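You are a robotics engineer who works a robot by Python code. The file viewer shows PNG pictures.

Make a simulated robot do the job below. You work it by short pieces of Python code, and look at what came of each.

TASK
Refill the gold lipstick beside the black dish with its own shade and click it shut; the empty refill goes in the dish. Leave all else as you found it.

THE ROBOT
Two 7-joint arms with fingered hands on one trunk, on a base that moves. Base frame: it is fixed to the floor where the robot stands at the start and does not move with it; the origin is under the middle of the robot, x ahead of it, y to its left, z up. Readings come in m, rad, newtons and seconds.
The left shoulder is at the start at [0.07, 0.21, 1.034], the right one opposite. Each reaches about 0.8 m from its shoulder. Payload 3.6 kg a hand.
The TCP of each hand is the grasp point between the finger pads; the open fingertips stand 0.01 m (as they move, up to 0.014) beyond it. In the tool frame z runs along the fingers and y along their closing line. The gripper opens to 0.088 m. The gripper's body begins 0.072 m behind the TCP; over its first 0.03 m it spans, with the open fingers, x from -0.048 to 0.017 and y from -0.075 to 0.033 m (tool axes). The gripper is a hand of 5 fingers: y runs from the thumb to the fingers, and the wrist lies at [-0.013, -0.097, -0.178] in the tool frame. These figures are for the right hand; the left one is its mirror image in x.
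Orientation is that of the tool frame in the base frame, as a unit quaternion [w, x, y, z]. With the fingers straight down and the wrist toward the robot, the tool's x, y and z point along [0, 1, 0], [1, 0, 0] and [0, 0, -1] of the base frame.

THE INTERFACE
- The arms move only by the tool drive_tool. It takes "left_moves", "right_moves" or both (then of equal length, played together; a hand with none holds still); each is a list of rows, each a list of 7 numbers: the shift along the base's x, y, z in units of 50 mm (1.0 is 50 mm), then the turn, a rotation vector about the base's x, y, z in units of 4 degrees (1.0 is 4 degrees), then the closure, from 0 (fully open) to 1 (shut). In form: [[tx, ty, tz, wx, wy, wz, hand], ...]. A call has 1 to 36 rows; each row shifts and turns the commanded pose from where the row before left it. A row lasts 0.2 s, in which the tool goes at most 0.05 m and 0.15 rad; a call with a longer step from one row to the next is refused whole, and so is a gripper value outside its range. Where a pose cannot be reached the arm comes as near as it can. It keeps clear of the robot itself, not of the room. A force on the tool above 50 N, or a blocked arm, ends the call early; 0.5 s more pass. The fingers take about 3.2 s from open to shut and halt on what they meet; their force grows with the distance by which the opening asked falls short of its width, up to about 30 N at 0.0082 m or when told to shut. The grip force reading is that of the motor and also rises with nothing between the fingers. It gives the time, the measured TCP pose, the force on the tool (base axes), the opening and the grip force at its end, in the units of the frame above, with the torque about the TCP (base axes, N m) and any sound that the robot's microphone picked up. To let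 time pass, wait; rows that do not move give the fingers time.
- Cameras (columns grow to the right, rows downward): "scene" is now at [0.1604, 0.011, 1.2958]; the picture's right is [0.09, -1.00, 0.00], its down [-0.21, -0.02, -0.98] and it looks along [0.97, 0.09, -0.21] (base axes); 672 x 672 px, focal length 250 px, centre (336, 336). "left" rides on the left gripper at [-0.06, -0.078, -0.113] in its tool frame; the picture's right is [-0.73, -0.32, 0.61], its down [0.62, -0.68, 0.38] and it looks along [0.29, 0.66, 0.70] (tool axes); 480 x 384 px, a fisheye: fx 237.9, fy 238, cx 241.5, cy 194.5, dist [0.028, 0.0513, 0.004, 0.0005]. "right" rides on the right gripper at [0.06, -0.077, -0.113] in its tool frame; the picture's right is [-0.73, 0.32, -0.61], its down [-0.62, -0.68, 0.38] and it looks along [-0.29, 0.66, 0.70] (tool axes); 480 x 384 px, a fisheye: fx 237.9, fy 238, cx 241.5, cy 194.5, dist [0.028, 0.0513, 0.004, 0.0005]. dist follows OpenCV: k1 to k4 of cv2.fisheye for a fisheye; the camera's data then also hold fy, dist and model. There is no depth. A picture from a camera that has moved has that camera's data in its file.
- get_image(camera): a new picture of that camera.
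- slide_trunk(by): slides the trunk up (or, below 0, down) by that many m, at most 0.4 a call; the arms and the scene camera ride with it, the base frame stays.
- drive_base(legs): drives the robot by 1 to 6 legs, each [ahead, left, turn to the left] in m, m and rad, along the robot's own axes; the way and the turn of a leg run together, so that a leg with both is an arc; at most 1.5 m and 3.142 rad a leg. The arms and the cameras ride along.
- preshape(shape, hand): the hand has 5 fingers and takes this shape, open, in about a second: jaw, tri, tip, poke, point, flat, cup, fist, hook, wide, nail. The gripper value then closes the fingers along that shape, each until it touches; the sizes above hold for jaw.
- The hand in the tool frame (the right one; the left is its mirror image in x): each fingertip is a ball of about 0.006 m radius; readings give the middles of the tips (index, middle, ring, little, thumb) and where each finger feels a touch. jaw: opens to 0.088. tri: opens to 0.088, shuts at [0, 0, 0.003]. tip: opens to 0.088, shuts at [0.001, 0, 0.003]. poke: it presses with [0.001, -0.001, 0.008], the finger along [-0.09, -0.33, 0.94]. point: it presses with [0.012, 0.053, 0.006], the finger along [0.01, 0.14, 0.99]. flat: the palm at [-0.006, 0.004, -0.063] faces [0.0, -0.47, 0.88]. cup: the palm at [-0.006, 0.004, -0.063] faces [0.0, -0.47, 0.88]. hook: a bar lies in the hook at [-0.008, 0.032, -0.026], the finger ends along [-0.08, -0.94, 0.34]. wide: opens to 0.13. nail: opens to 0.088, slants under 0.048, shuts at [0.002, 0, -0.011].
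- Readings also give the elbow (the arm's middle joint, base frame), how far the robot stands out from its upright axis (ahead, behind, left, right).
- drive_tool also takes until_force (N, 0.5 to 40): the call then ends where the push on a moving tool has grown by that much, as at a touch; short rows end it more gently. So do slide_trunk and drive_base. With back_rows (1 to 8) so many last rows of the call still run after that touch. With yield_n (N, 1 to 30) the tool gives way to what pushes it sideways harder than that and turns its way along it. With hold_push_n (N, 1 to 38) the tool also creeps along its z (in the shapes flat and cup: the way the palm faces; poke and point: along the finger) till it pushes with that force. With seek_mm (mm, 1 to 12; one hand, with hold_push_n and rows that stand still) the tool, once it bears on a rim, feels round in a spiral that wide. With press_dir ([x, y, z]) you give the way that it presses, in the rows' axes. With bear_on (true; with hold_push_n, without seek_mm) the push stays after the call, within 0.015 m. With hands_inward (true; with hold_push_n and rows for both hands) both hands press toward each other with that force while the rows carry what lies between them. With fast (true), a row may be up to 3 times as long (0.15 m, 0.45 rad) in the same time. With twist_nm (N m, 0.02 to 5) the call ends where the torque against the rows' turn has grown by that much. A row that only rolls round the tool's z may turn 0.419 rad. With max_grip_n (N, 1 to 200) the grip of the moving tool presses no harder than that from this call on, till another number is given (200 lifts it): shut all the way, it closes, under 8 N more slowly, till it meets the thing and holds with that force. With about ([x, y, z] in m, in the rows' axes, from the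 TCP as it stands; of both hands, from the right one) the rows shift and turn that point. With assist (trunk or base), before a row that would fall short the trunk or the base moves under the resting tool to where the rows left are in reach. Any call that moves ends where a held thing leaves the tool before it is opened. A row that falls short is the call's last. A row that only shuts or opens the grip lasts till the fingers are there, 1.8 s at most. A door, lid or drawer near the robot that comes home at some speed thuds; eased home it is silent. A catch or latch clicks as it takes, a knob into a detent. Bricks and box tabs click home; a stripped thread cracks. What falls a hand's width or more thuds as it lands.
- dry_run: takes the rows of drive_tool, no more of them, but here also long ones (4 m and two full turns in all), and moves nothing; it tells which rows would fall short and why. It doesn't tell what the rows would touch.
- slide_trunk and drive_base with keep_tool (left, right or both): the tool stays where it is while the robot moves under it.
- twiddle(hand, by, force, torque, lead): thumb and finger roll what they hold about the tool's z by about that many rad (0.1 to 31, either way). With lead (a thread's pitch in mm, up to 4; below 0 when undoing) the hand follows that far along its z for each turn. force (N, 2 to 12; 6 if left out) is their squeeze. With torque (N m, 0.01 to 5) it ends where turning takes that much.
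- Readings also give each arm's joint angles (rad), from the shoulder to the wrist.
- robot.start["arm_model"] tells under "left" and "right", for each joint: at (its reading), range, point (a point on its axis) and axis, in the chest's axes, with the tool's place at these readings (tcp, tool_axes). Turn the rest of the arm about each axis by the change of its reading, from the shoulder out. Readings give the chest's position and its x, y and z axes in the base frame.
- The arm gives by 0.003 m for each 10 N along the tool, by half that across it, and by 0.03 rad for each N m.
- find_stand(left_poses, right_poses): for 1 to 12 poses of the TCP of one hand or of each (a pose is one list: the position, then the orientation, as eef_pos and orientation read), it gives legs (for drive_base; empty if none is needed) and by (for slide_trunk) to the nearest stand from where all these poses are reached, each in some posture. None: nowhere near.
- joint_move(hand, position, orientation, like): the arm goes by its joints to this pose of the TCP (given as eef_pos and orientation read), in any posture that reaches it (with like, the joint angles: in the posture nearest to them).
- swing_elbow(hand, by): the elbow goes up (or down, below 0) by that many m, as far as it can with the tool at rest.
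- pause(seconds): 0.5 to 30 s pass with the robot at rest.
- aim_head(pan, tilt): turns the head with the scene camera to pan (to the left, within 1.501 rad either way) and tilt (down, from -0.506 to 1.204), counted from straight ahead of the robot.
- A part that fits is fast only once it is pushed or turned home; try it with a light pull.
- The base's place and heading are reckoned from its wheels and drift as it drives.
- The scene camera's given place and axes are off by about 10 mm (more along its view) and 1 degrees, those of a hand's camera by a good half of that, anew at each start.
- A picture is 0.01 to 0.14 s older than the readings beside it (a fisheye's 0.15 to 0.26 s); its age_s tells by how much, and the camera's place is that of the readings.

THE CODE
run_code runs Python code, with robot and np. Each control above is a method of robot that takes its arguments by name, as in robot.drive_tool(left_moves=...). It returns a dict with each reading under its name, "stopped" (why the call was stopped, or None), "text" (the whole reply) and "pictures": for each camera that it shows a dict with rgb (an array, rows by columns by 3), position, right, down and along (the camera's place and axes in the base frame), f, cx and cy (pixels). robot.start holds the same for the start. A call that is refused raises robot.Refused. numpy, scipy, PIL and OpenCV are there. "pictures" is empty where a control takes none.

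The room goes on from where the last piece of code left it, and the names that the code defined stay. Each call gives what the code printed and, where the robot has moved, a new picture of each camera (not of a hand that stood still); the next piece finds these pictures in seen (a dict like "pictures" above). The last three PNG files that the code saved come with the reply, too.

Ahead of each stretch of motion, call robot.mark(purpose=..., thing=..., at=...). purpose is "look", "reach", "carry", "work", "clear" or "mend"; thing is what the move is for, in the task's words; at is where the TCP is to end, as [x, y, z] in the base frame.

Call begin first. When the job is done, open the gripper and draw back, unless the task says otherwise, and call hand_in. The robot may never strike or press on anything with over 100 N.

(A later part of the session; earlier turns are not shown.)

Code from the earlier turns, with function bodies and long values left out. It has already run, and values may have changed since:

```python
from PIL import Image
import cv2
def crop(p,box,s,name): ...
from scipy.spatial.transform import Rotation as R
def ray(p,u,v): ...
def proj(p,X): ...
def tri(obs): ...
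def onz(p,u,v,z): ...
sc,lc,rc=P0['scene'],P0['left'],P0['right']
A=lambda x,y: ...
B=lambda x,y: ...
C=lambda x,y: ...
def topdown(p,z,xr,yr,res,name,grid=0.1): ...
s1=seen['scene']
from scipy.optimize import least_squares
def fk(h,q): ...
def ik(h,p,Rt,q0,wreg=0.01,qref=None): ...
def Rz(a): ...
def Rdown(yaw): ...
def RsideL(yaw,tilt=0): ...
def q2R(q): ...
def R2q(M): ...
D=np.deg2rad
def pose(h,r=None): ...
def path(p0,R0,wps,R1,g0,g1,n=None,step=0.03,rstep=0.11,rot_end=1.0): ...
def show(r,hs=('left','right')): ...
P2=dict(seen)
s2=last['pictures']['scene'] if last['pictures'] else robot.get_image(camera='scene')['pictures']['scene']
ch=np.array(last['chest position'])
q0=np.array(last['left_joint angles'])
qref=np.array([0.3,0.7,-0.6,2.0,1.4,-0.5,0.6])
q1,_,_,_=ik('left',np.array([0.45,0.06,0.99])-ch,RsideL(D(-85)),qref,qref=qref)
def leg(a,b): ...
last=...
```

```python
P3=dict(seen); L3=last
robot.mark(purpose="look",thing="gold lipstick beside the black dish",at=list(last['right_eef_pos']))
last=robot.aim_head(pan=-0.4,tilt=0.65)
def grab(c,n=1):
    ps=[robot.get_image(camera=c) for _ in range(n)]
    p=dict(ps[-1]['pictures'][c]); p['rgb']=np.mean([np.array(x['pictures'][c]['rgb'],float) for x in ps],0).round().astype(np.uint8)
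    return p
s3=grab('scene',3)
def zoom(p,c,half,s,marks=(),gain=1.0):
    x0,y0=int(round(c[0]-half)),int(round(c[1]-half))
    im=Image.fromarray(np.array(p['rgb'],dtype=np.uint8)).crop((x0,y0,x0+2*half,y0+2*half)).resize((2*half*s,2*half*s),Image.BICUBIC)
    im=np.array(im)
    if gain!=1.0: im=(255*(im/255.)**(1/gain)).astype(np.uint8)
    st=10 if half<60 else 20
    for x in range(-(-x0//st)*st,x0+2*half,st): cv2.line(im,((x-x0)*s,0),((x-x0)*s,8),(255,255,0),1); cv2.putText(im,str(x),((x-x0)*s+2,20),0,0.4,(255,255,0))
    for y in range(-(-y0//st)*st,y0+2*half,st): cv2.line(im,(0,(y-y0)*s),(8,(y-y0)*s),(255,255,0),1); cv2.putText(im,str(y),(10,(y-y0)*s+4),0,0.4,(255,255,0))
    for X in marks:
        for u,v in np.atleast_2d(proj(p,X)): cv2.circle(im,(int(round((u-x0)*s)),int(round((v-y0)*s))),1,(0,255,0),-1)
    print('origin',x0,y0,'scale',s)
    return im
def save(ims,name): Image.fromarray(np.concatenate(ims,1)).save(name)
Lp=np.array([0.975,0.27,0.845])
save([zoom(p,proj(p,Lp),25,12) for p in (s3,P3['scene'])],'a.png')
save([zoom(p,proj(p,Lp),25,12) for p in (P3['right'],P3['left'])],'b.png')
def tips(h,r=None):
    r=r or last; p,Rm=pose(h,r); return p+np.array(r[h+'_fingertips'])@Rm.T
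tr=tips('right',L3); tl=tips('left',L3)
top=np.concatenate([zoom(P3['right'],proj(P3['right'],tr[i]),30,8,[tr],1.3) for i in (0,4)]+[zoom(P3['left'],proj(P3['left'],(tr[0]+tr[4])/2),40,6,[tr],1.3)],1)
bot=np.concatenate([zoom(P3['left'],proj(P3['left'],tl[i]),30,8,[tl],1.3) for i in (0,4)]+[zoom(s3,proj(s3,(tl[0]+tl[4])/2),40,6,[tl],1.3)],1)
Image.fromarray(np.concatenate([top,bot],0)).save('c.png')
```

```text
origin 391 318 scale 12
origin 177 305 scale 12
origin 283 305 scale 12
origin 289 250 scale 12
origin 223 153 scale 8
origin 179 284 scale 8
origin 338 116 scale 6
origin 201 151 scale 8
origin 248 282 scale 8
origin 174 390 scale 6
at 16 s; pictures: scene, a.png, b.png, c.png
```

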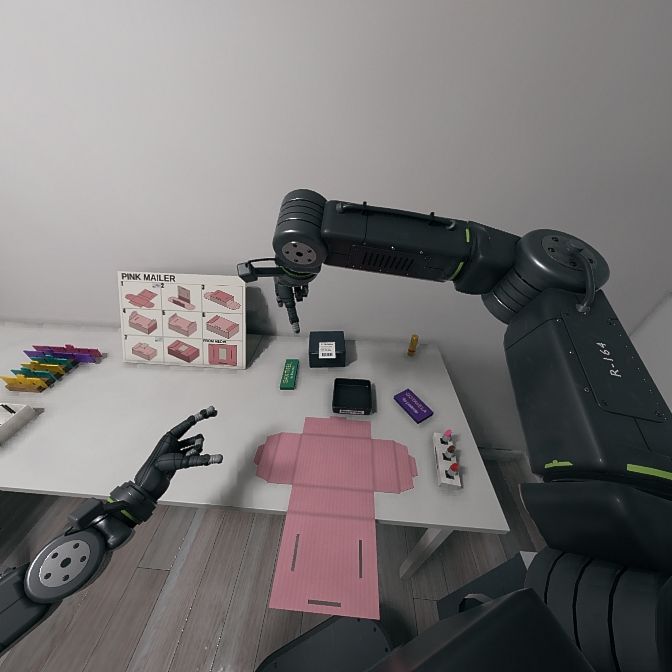

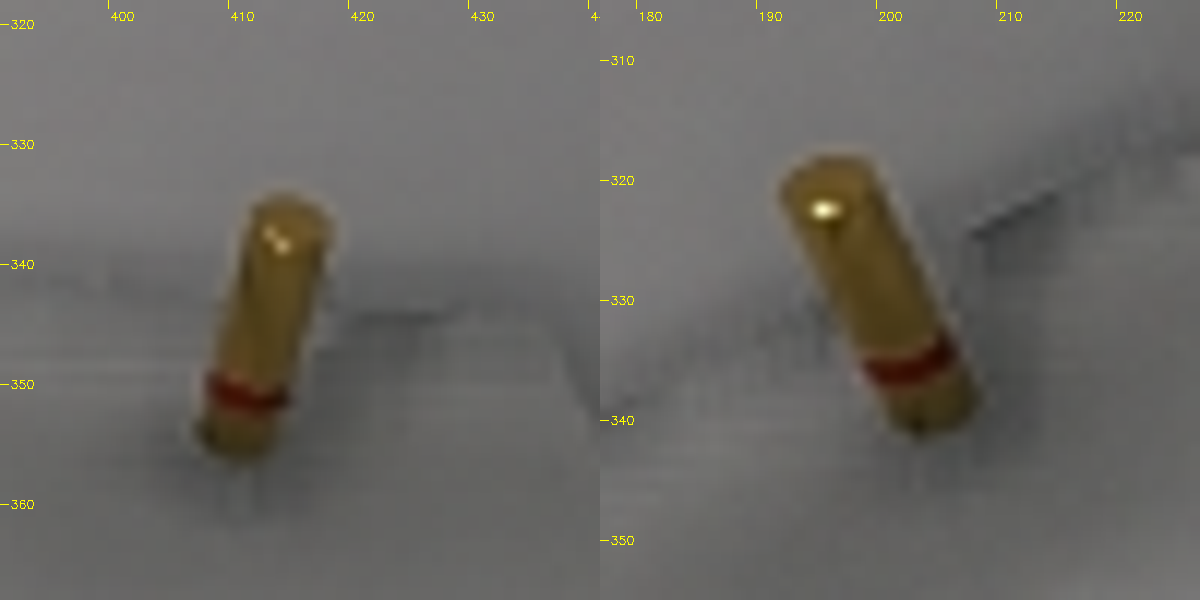

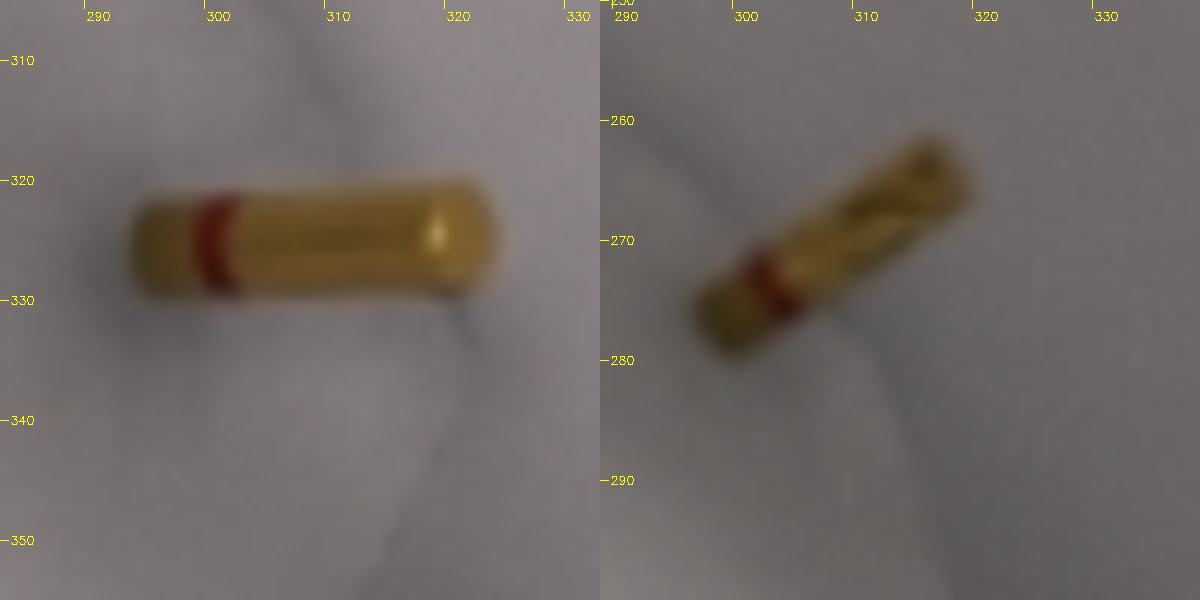

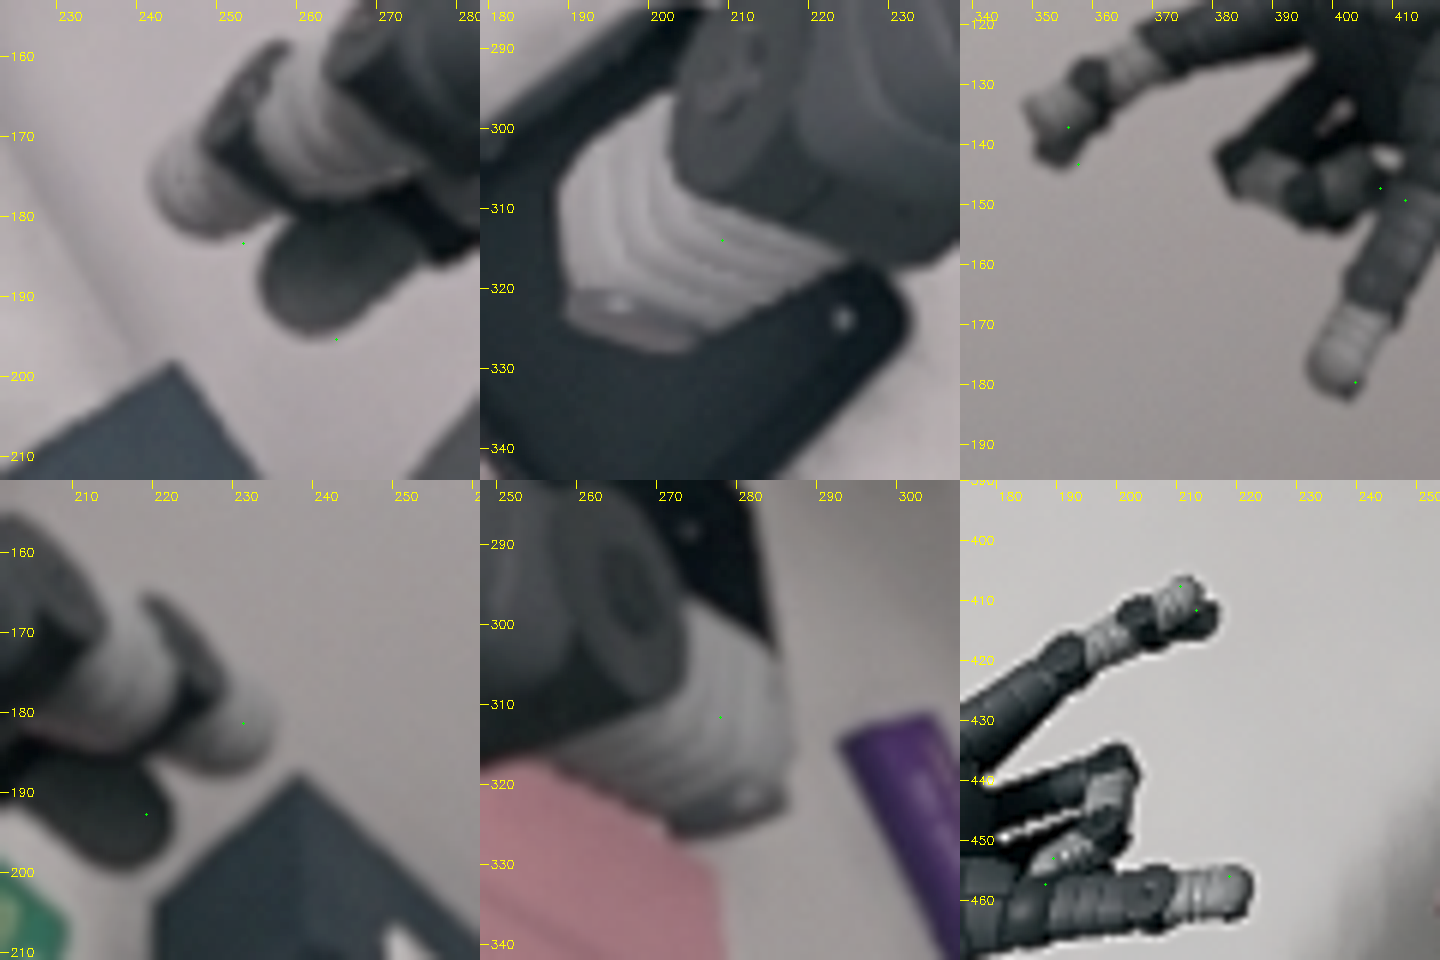

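```python
VIEWS={'s0':('scene',sc,0),'l0':('left',lc,0),'r0':('right',rc,0),'s1':('scene',s1,0),'s2':('scene',P2['scene'],0),'l2':('left',P2['left'],0),'r2':('right',P2['right'],0),
       's3a':('scene',P3['scene'],1),'s3':('scene',s3,1),'l3':('left',P3['left'],1),'r3':('right',P3['right'],1)}
def zs(X,names,half=16,s=10):
    return np.concatenate([zoom(VIEWS[n][1],proj(VIEWS[n][1],X),half,s,gain=1.3) for n in names],1)
# palette (top corners), rack and card corners in the new views
Image.fromarray(zs([0.745,0.215,0.815],['s3','s3a','l3'],28,9)).save('a.png')
Image.fromarray(zs([0.62,0.11,0.84],['s3','s3a','s1'],36,7)).save('b.png')
Image.fromarray(np.concatenate([zs([0.70,0.59,0.815],['s3','s3a','r3'],36,7),zs([0.70,0.59,0.815],['s0','s1','l2'],36,7)],0)).save('c.png')
```

```text
origin 388 376 scale 9
origin 206 355 scale 9
origin 286 308 scale 9
origin 419 420 scale 7
origin 247 363 scale 7
origin 277 173 scale 7
origin 257 336 scale 7
origin 21 424 scale 7
origin 142 185 scale 7
origin 105 428 scale 7
origin 96 149 scale 7
origin 178 183 scale 7
at 16 s; pictures: a.png, b.png, c.png
```

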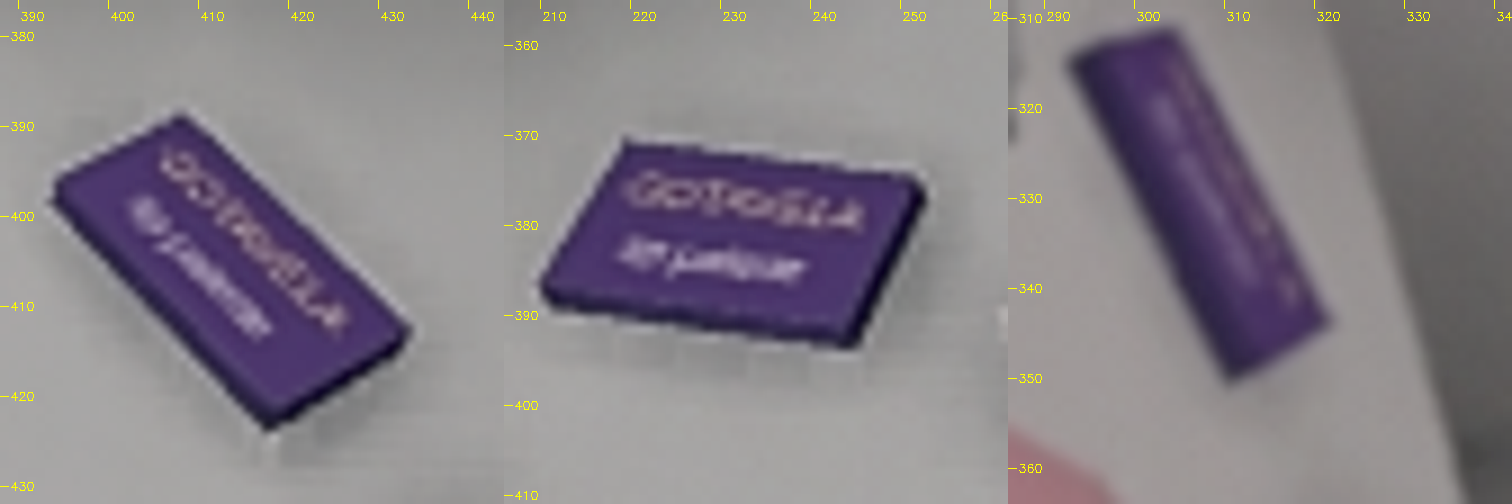

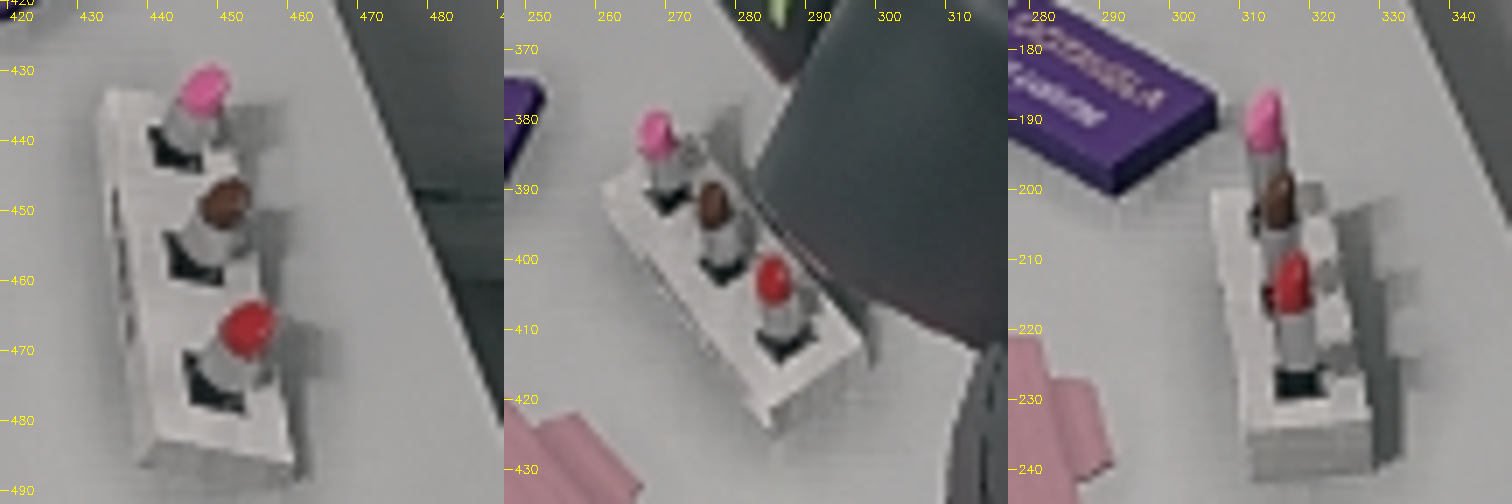

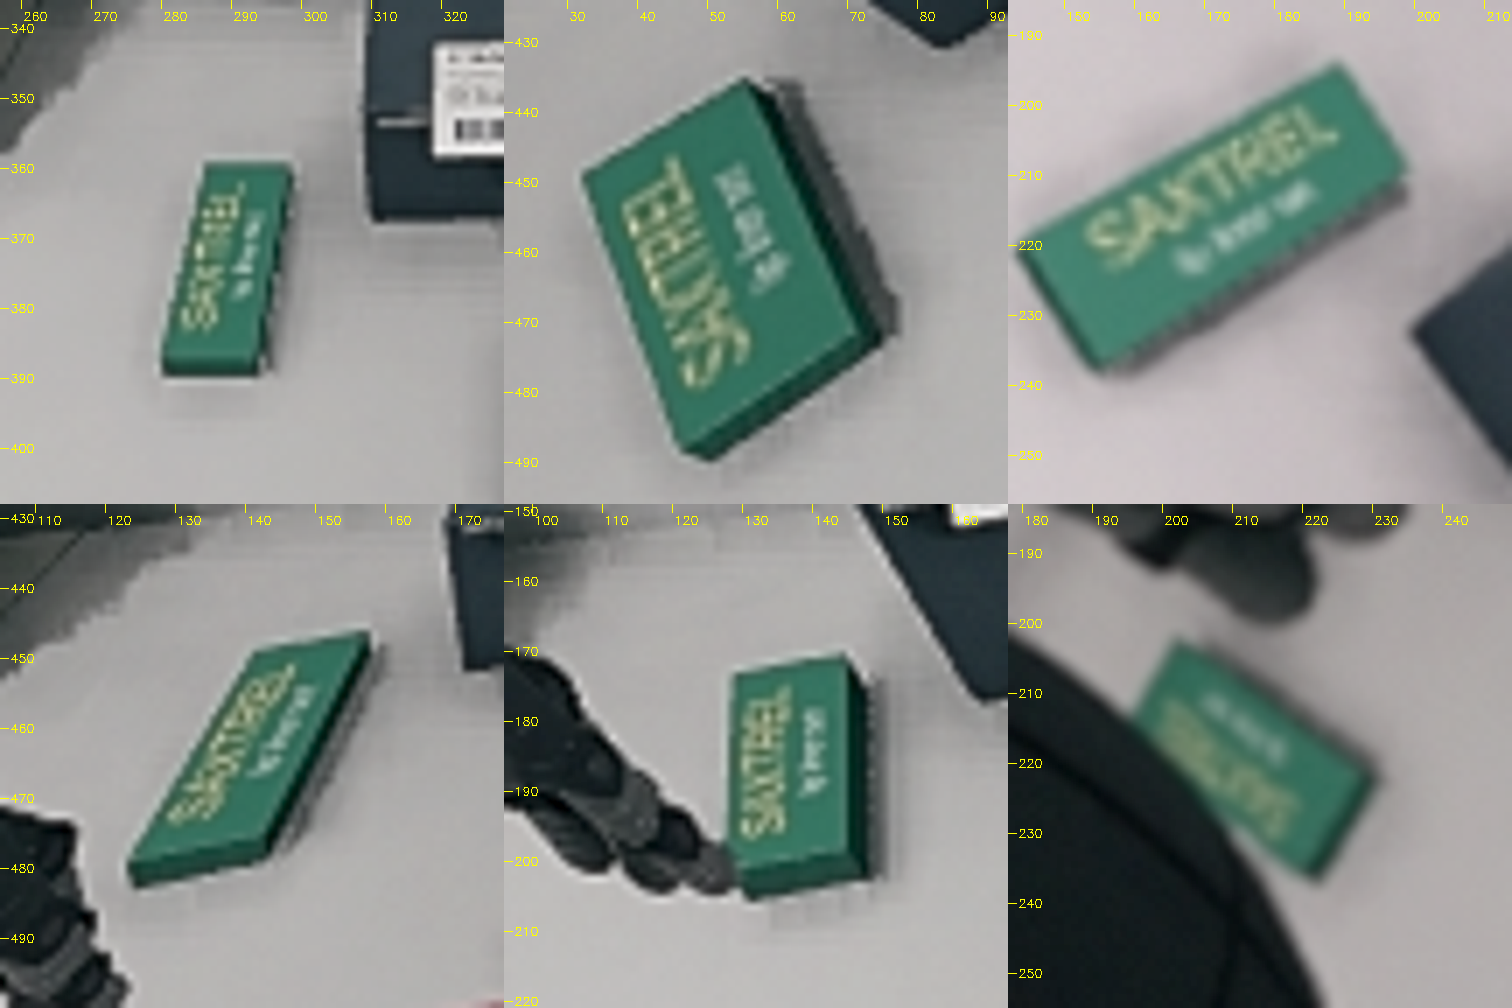

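```python
OBS={}
def ob(name,view,x0,y0,s,x,y): OBS.setdefault(name,{})[view]=(x0+x/s,y0+y/s)
def obs(view,x0,y0,s,d,dx=0,dy=0):
    for k,(x,y) in d.items(): ob(k,view,x0,y0,s,x-dx,y-dy)
# palette top corners: pG (by the G), pA (by the A), pe (by 'palette' end), pl (by 'lip')
obs('s0',110,380,5,dict(pG=(848,333),pA=(961,406),pe=(883,463),pl=(769,383),ltop=(882,97),lbot=(885,198),rnl=(955,705),rnr=(1053,697),redc=(1001,597)))
obs('l0',190,0,5,dict(pG=(409,306),pA=(620,215),pe=(637,298),pl=(405,385),ltop=(153,178),lbot=(243,280),rnl=(1056,260),rnr=(1108,183),redc=(998,122)))
obs('r0',0,0,5,dict(pG=(423,172),pA=(463,347),pe=(286,346),pl=(260,156),lbot=(657,80),rnl=(66,713),rnr=(205,788),redc=(173,613)))
obs('r2',0,10,6,dict(pG=(446,450),pA=(493,655),pe=(323,669),pl=(289,453),ltop=(743,143),lbot=(694,286),rnl=(155,1077),rnr=(281,1141),redc=(246,995)))
obs('l2',230,50,6,dict(pG=(417,298),pA=(639,227),pe=(657,328),pl=(422,397),ltop=(124,117),lbot=(207,219),rnl=(1073,358),rnr=(1131,274),redc=(1037,230)))
obs('s3',388,376,9,dict(pG=(181,112),pA=(412,329),pe=(274,414),pl=(55,182)))
obs('s3a',206,355,9,dict(pG=(626,139),pA=(922,178),pe=(848,328),pl=(540,287)),504)
obs('l3',286,308,9,dict(pG=(1176,27),pA=(1334,323)),1008)
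obs('s3',419,420,7,dict(rnl=(157,438),rnr=(294,461),redc=(247,333)))
obs('s3a',247,363,7,dict(rnl=(769,408),rnr=(861,344),redc=(774,285)),504)
obs('s1',277,173,7,dict(rnl=(1247,427),rnr=(1371,419),redc=(1293,293),pA=(1217,99),pe=(1111,164)),1008)
# green box top corners: gS, gL (text side ends), gs ('set' end), gl ('lip' end)
obs('s3',257,336,7,dict(gS=(161,357),gL=(204,162),gs=(292,163),gl=(258,358)))
obs('s3a',21,424,7,dict(gS=(679,449),gL=(580,175),gs=(745,76),gl=(856,329)),504)
obs('r3',142,185,7,dict(gS=(1018,246),gL=(1339,61),gs=(1410,167),gl=(1102,365)),1008)
obs('s0',105,428,7,dict(gS=(127,863),gL=(255,651),gs=(370,630),gl=(260,838)),0,504)
obs('s1',96,149,7,dict(gS=(727,871),gL=(733,673),gs=(847,653),gl=(848,849)),504,504)
obs('l2',178,183,7,dict(gS=(1307,877),gs=(1177,636),gl=(1367,771)),1008,504)
obs('s3',391,318,12,dict(ltop=(291,220),lbot=(235,434)))
obs('s3a',177,305,12,dict(ltop=(827,184),lbot=(935,405)),600)
obs('r3',283,305,12,dict(ltop=(462,236),lbot=(167,250)))
obs('l3',289,250,12,dict(ltop=(945,167),lbot=(727,325)),600)
FIX=[('r3',tr[0],(249.5,175.5),0.8),('r3',tr[1],(262.5,187.8),0.8),('r3',tr[4],(201,315),2.5),
     ('l3',tl[0],(228,180.5),0.8),('l3',tl[1],(215.5,192.7),0.8),('l3',tl[4],(274.5,314),2.5),
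     ('l3',tr[4],(400.5,178),1),('l3',tr[0],(352.5,134.5),1),('l3',tr[1],(354,140.3),1),
     ('s3',tl[0],(210.7,409.3),1),('s3',tl[1],(213.7,413.2),1),('s3',tl[4],(218.8,458.5),1)]
CAL={c:np.zeros(6) for c in ('scene','left','right')}
def cal(p,c,e=None):
    e=CAL[c] if e is None else e
    M=np.stack([p['right'],p['down'],p['along']],1); q=dict(p)
    q['position']=p['position']+M@e[:3]; M2=M@R.from_rotvec(e[3:]).as_matrix()
    q['right'],q['down'],q['along']=M2.T
    return q
PT={}
def bundle(verbose=True):
    names=[k for k in OBS if len(OBS[k])>1]
    X0=[tri([(VIEWS[v][1],*uv) for v,uv in OBS[k].items()])[0] for k in names]
    cams=['scene','left','right']
    def f(x,rep=False):
        E={c:x[6*i:6*i+6] for i,c in enumerate(cams)}; dr=x[18:21]; X=x[21:].reshape(-1,3)
        V={v:cal(p,c,E[c]) for v,(c,p,st) in VIEWS.items()}
        res=[]
        for k,Xk in zip(names,X):
            for v,uv in OBS[k].items():
                Y=Xk if VIEWS[v][2]==1 else Rz(dr[2])@Xk+[dr[0],dr[1],0]
                e=proj(V[v],Y)-uv; res+=list(e/0.6)
                if rep and np.abs(e).max()>0.9: print(k,v,e)
        for v,Y,uv,sg in FIX:
            e=proj(V[v],Y)-uv; res+=list(e/sg)
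            if rep and np.abs(e).max()>0.9: print('fix',v,uv,e)
        for c in cams:
            k=1 if c=='scene' else 0.55
            res+=list(E[c][:3]/(0.008*k))+list(E[c][3:]/(0.014*k))
        res+=list(dr/[0.01,0.01,0.02])
        return np.array(res)
    s=least_squares(f,np.r_[np.concatenate([CAL[c] for c in cams]),np.zeros(3),np.ravel(X0)],x_scale=0.001,loss='soft_l1',f_scale=2)
    f(s.x,verbose)
    for i,c in enumerate(cams): CAL[c]=s.x[6*i:6*i+6]; print(c,CAL[c])
    print('drift',s.x[18:21],'rms',np.sqrt(np.mean(s.fun**2)))
    for k,X in zip(names,s.x[21:].reshape(-1,3)): PT[k]=X; print(k,X)
bundle()
```

```text
pA s1 [ 0.1463 -0.9103]
pe l0 [-0.9503 -0.6744]
fix r3 (201, 315) [ 0.8278 -2.3748]
fix l3 (274.5, 314) [ 0.7113 -2.7207]
fix s3 (210.7, 409.3) [-0.3517 -0.9987]
fix s3 (213.7, 413.2) [-0.6837 -0.9695]
fix s3 (218.8, 458.5) [-1.2528 -2.0412]
scene [ 0.004  -0.0078 -0.0052 -0.0014 -0.0053 -0.0171]
left [ 0.0007 -0.0009  0.0005 -0.008   0.011   0.0087]
right [0.003  0.0056 0.0081 0.0026 0.0002 0.0081]
drift [-0.0004 -0.0011 -0.0114] rms 0.5589485086297398
pG [0.8096 0.2472 0.8122]
pA [0.7565 0.1641 0.811 ]
pe [0.7073 0.1948 0.8117]
pl [0.7597 0.2771 0.8138]
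ltop [0.9845 0.2792 0.879 ]
lbot [0.9835 0.2788 0.8005]
rnl [0.573  0.1194 0.8209]
rnr [0.584  0.0815 0.8192]
redc [0.5979 0.1061 0.8523]
gS [0.6333 0.593  0.8137]
gL [0.7451 0.65   0.8125]
gs [0.7646 0.614  0.8117]
gl [0.6531 0.5585 0.8116]
at 16 s; pictures: none, as the robot has not moved
```

```python
G={'left':0.0,'right':0.0}
CMD={h:pose(h) for h in ('left','right')}
def go(h,wps,R1=None,g=None,n=None,dry=True,**kw):
    global last
    p0,R0=CMD[h]; R1=R0 if R1 is None else R1; g=G[h] if g is None else g
    pk={k:kw.pop(k) for k in ('step','rstep','rot_end') if k in kw}
    rows=path(p0,R0,wps,R1,G[h],g,n,**pk)
    if dry:
        d=robot.dry_run(**{h+'_moves':rows})
        if not d['text'].startswith('every row'): print('NOT RUN',d['text']); return None
    last=robot.drive_tool(**{h+'_moves':rows},**kw); G[h]=g
    CMD[h]=(np.array(wps[-1],float),R1) if last['stopped'] is None else pose(h)
    show(last,(h,)); p,Rm=pose(h); print('   err',p-np.array(wps[-1]),R.from_matrix(Rm@R1.T).as_rotvec())
    return last
YL=D(20)
d=robot.dry_run(right_moves=path(*CMD['right'],[[0.86,0.30,0.99],[0.978,0.277,0.925],[0.984,0.279,0.865]],Rdown(YL),0,0.45,n=30,rot_end=0.8)); print(d['text'])
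if d['text'].startswith('every row'):
    robot.mark(purpose="reach",thing="gold lipstick",at=[0.984,0.279,0.866])
    go('right',[[0.86,0.30,1.0],[0.98,0.278,0.92]],Rdown(YL),0.45)
    print(last['chest position'])
```

```text
every row is in reach
right fingertips at the last pose, as now bent (base frame): [[1.027, 0.301, 0.864], [1.032, 0.288, 0.863], [0.985, 0.256, 0.912], [0.987, 0.246, 0.917], [0.936, 0.26, 0.865]]
stopped None t 21.3
right [0.9813, 0.2768, 0.9204] [-0.001, 0.572, 0.82, 0.0] F [-0.2, -0.2, 0.1] T [0.01, -0.02, 0.03] w 0.0481 gf 0.1 q [1.576, 0.833, -1.988, 0.628, 1.684, -0.717, 0.38]
   tips [[0.007, 0.0304, 0.0035], [-0.0071, 0.0302, 0.003], [-0.0207, -0.0059, -0.0459], [-0.0313, -0.0067, -0.0519], [-0.0003, -0.0298, 0.002]]
   right joints allow a turn about the tool's z of : [0.698, -0.175]
   err [ 0.0013 -0.0012  0.0004] [0.0011 0.0016 0.0036]
[0.1339, 0.1443, 1.1689]
at 21 s; pictures: scene, right
```

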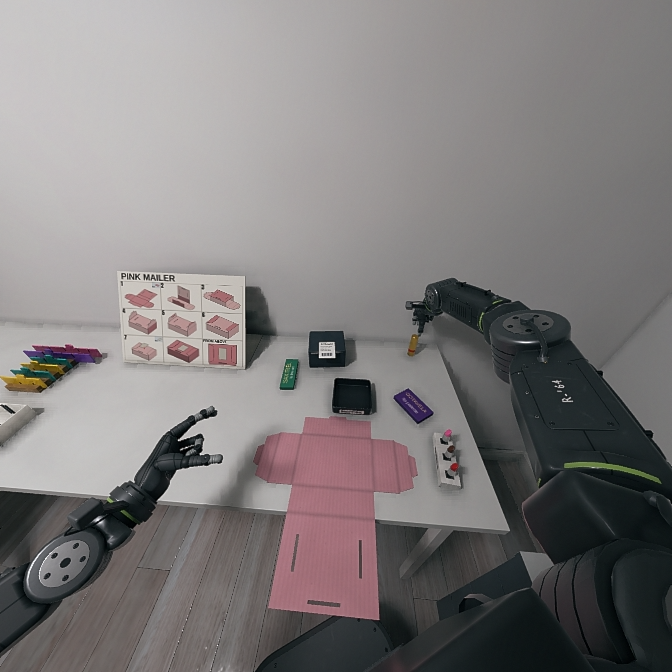

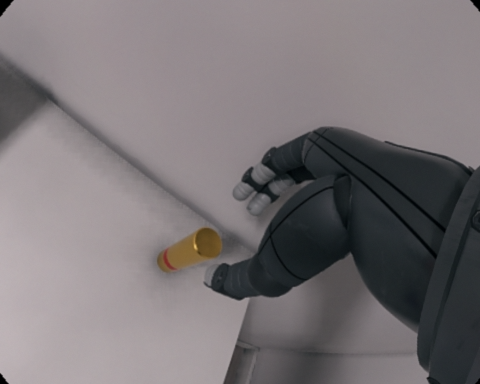

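```python
L4=last; r4=grab('right',3); s4=grab('scene',3); l4=grab('left',3)
def circ(c,r,n=36,Rm=np.eye(3)):
    t=np.linspace(0,2*np.pi,n,endpoint=False); return np.array(c)+np.stack([r*np.cos(t),r*np.sin(t),0*t],1)@Rm.T
tr4=tips('right')
mk=[tr4[[0,1,4]],circ(PT['ltop'],0.011),circ(PT['lbot'],0.011)]
p=cal(r4,'right'); save([zoom(p,(212,235),62,9,mk,1.2)],'a.png')
save([zoom(cal(p_,c),proj(p_,PT['ltop']),30,10,[tr4[[0,1,4]],PT['ltop'],PT['lbot']],1.3) for p_,c in ((s4,'scene'),(l4,'left'))],'b.png')
```

```text
origin 150 173 scale 9
origin 385 303 scale 10
origin 290 236 scale 10
at 21 s; pictures: a.png, b.png
```

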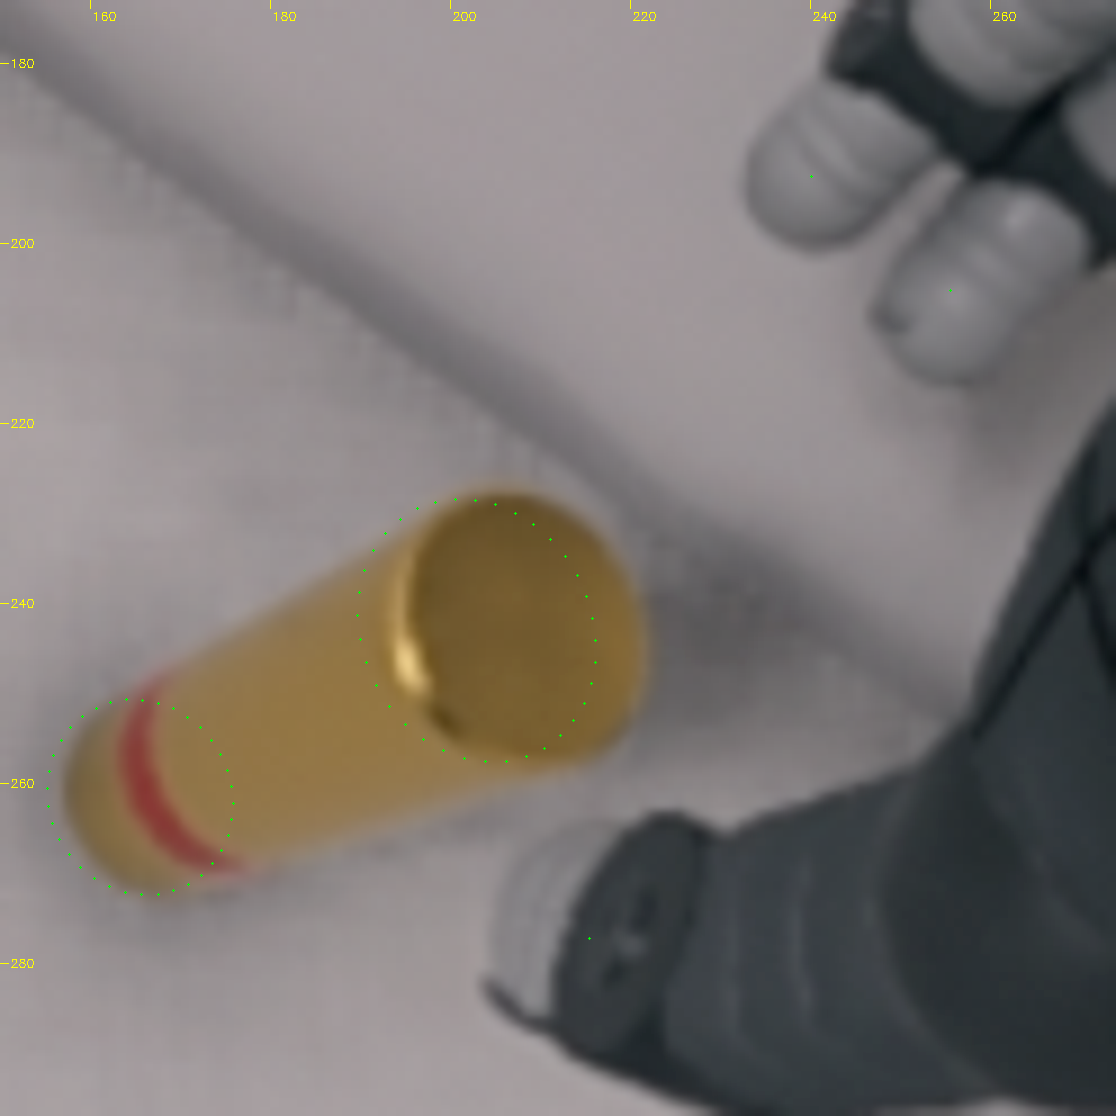

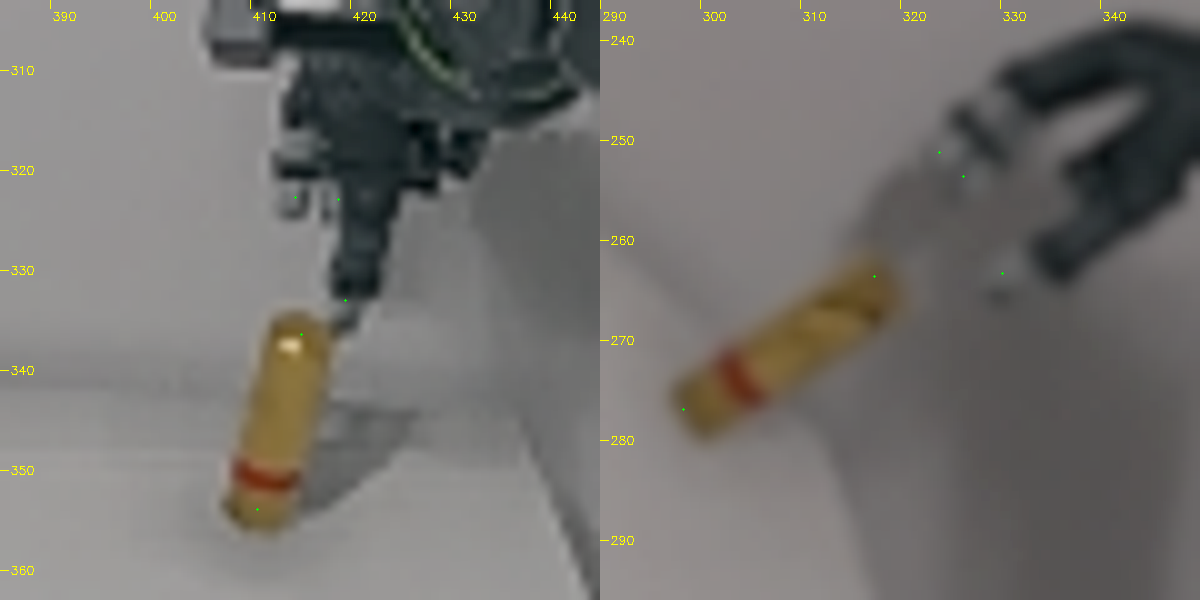

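```python
VIEWS.update(r4=('right',r4,1),s4=('scene',s4,1),l4=('left',l4,1))
obs('r4',150,173,9,dict(ltop=(526,628),lbot=(157,798)))
FIX+=[('r4',tr4[0],(150+817/9,173+182/9),0.6),('r4',tr4[1],(150+944/9,173+312/9),0.7),('r4',tr4[4],(214.5,277.5),2),
      ('s4',tr4[0],(414.1,323),0.6),('s4',tr4[1],(418.6,323.4),0.8),('s4',tr4[4],(419.3,334.2),0.8),
      ('l4',tr4[0],(324.2,251.4),1),('l4',tr4[1],(326.6,254),1),('l4',tr4[4],(330,264.3),1)]
bundle()
print((PT['ltop']-pose('right')[0])@pose('right')[1])
```

```text
pe l0 [-0.9846 -0.6612]
fix r3 (249.5, 175.5) [0.1675 1.0884]
fix r3 (262.5, 187.8) [-0.4927  1.3494]
fix r3 (201, 315) [ 1.6295 -1.6426]
fix l3 (274.5, 314) [ 0.6174 -2.6995]
fix l3 (354, 140.3) [0.5097 1.1128]
fix s3 (218.8, 458.5) [-1.2596 -1.6523]
fix r4 (254.88888888888889, 207.66666666666666) [ 0.7448 -1.6495]
fix r4 (214.5, 277.5) [1.5573 0.5682]
fix s4 (419.3, 334.2) [-0.1117 -0.9503]
scene [ 0.0034 -0.0085 -0.0057 -0.0014 -0.0036 -0.0172]
left [ 0.0008 -0.0009  0.0004 -0.0074  0.0105  0.0077]
right [0.0023 0.0048 0.0077 0.0015 0.0036 0.0085]
drift [-0.     -0.0011 -0.0106] rms 0.6057438637027441
pG [0.8111 0.2465 0.8118]
pA [0.7575 0.1634 0.8109]
pe [0.7082 0.1941 0.8116]
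pl [0.761  0.2765 0.8134]
ltop [0.9883 0.2776 0.8785]
lbot [0.9854 0.2778 0.8002]
rnl [0.5734 0.1189 0.8211]
rnr [0.5843 0.081  0.8195]
redc [0.5982 0.1055 0.8526]
gS [0.6346 0.5933 0.8131]
gL [0.747  0.6505 0.8117]
gs [0.7665 0.6143 0.8108]
gl [0.6544 0.5586 0.811 ]
[-0.0018  0.0069  0.0418]
at 21 s; pictures: none, as the robot has not moved
```

```python
def sync(h): CMD[h]=pose(h)
def grip(h,g,n=4,hold=2,**kw):
    global last
    rows=[[0]*6+[float(G[h]+(g-G[h])*(i+1)/n)] for i in range(n)]+[[0]*6+[float(g)]]*hold
    last=robot.drive_tool(**{h+'_moves':rows},**kw); G[h]=g; show(last,(h,))
sync('right')
robot.mark(purpose="reach",thing="gold lipstick",at=[0.9858,0.2777,0.866])
go('right',[[0.9853,0.2777,0.895],[0.9858,0.2777,0.866]],Rdown(YL),0.58,n=7)
r5=grab('right',2); L5=last
p=cal(r5,'right'); tr5=tips('right')
save([zoom(p,(222,232),62,9,[tr5[[0,1,4]],circ([0.9865,0.278,0.880],0.011),circ([0.9865,0.278,0.8003],0.011)],1.2)],'a.png')
```

```text
stopped None t 23.5
right [0.9853, 0.2785, 0.8653] [0.0, 0.572, 0.82, 0.0] F [-0.2, 1.0, -0.5] T [0.0, 0.01, -0.02] w 0.036 gf 0.1 q [1.37, 0.67, -1.836, 0.283, 1.819, -0.67, 0.141]
   tips [[0.0071, 0.0241, 0.0031], [-0.0069, 0.0256, 0.0028], [-0.0207, -0.0059, -0.0459], [-0.03, -0.0073, -0.0521], [0.0003, -0.0254, 0.0036]]
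   right joints allow a turn about the tool's z of : [0.349, 0.0]
   err [-0.0005  0.0008 -0.0007] [0.     0.     0.0036]
origin 160 170 scale 9
at 23 s; pictures: scene, right, a.png
```

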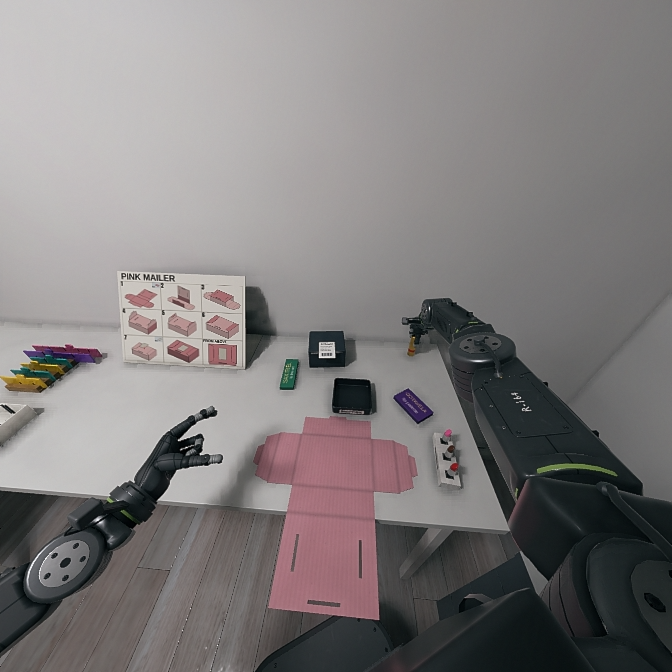

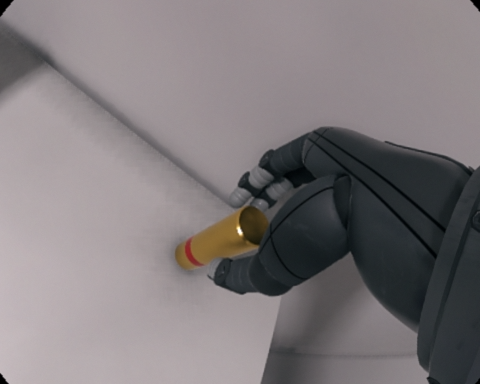

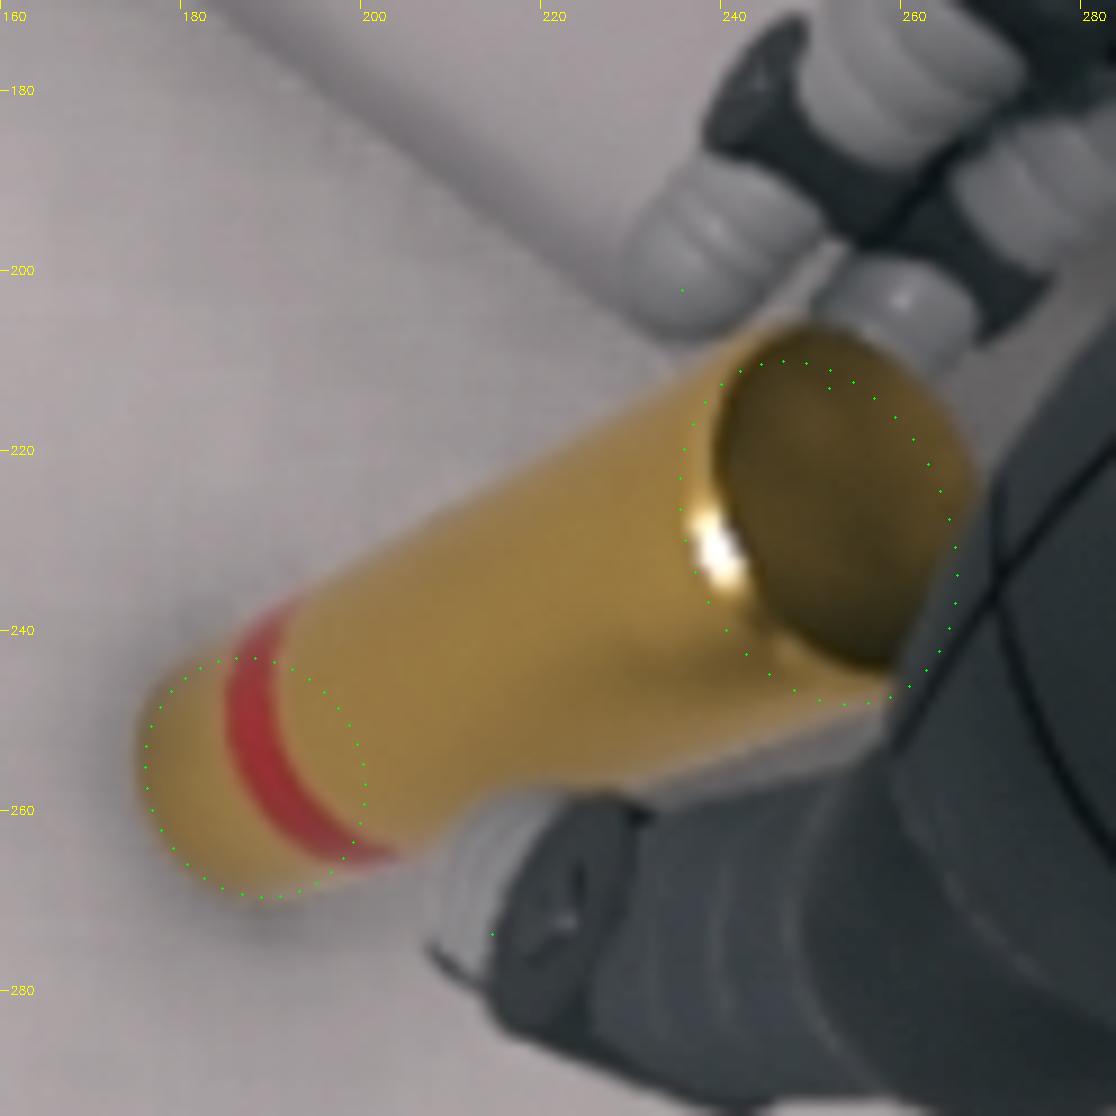

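```python
def px(x0,y0,s,L,dx=0,dy=0): return [(x0+(x-dx)/s,y0+(y-dy)/s) for x,y in L]
def d_axis(p,uv,c,a):
    o,d=ray(p,*uv); n=np.cross(d,a); n/=np.linalg.norm(n); return abs((c-o)@n)
def d_rim(p,uv,c,a):
    o,d=ray(p,*uv); X=o+d*((c-o)@a)/(d@a); return np.linalg.norm(X-c)
Z=np.array([0,0,1.])
c4,c5=cal(r4,'right'),cal(r5,'right')
side=[(c4,u) for u in px(150,173,9,[(200,652),(400,533),(300,856),(520,783)])]+[(c5,u) for u in px(160,170,9,[(350,560),(650,390),(400,865),(750,738)])]
botm=[(c4,u) for u in px(150,173,9,[(63,790),(85,860),(85,728)])]+[(c5,u) for u in px(160,170,9,[(134,750),(165,845),(155,685)])]
topm=[(c4,u) for u in px(150,173,9,[(648,640),(600,535),(625,730)])]+[(c5,u) for u in px(160,170,9,[(970,460),(900,358)])]
band0=[(c4,u) for u in px(150,173,9,[(119,750),(145,830)])]+[(c5,u) for u in px(160,170,9,[(225,710),(260,815)])]
band1=[(c4,u) for u in px(150,173,9,[(152,745),(178,820)])]+[(c5,u) for u in px(160,170,9,[(277,700),(315,795)])]
def f(x):
    c=lambda z:np.array([x[0],x[1],z])
    return [d_axis(p,u,c(0),Z)-x[2] for p,u in side]+[d_rim(p,u,c(z),Z)-x[2] for L_,z in zip((botm,topm,band0,band1),x[3:]) for p,u in L_]+[(x[3]-0.8003)*0.2]
s=least_squares(f,[0.986,0.278,0.011,0.8,0.88,0.82,0.825],x_scale=0.001); print(s.x,s.fun*1000)
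print((np.array([s.x[0],s.x[1],0.88])-pose('right')[0])@pose('right')[1])
```

```text
[0.9855 0.2785 0.0116 0.802  0.884  0.821  0.8303] [-0.6718 -0.5518  0.22    0.4494  0.8285  0.7648 -0.1816 -1.0234 -0.1998  0.5548 -0.7349  0.0892 -0.4436  0.4566  0.0701 -0.5895  0.5719 -0.226   0.4869
  0.0043  0.1797  0.0317 -0.1715 -0.0687  0.4402 -0.0257 -0.2599  0.3393]
[-0.0001  0.0002 -0.0147]
at 23 s; pictures: none, as the robot has not moved
```

```python
LIP0=pose('right')
robot.mark(purpose="reach",thing="gold lipstick",at=list(LIP0[0]))
rows=[[0]*6+[g] for g in (0.63,0.67,0.71,0.75,0.8,0.9,1,1,1)]
last=robot.drive_tool(right_moves=rows,max_grip_n=20); G['right']=1.0; show(last,('right',))
r6=grab('right',2); L6=last
p=cal(r6,'right'); tr6=tips('right')
save([zoom(p,(222,232),62,9,[tr6[[0,1,4]],circ([0.9855,0.2785,0.884],0.0116),circ([0.9855,0.2785,0.802],0.0116)],1.2)],'a.png')
```

```text
stopped None t 25.8
right [0.9854, 0.2787, 0.8654] [0.0, 0.572, 0.82, 0.0] F [0.2, 0.0, -0.2] T [0.02, -0.02, -0.05] w 0.0198 gf 19.9 q [1.37, 0.67, -1.836, 0.283, 1.819, -0.67, 0.141]
   tips [[0.007, 0.0168, 0.003], [-0.0077, 0.0142, 0.0016], [-0.0204, -0.0043, -0.0554], [-0.0307, -0.0051, -0.0595], [0.001, -0.0122, 0.0011]]
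   left_mean force : [-0.06, -0.21, -0.02]
   right_mean force : [-0.07, 0.06, -0.09]
   right_touch : [[0.0057, 0.014, 0.004], [-0.0062, 0.0116, 0.0017], None, None, [0.0011, -0.0078, 0.0002]]
   right joints allow a turn about the tool's z of : [0.349, 0.0]
origin 160 170 scale 9
at 26 s; pictures: scene, right, a.png
```

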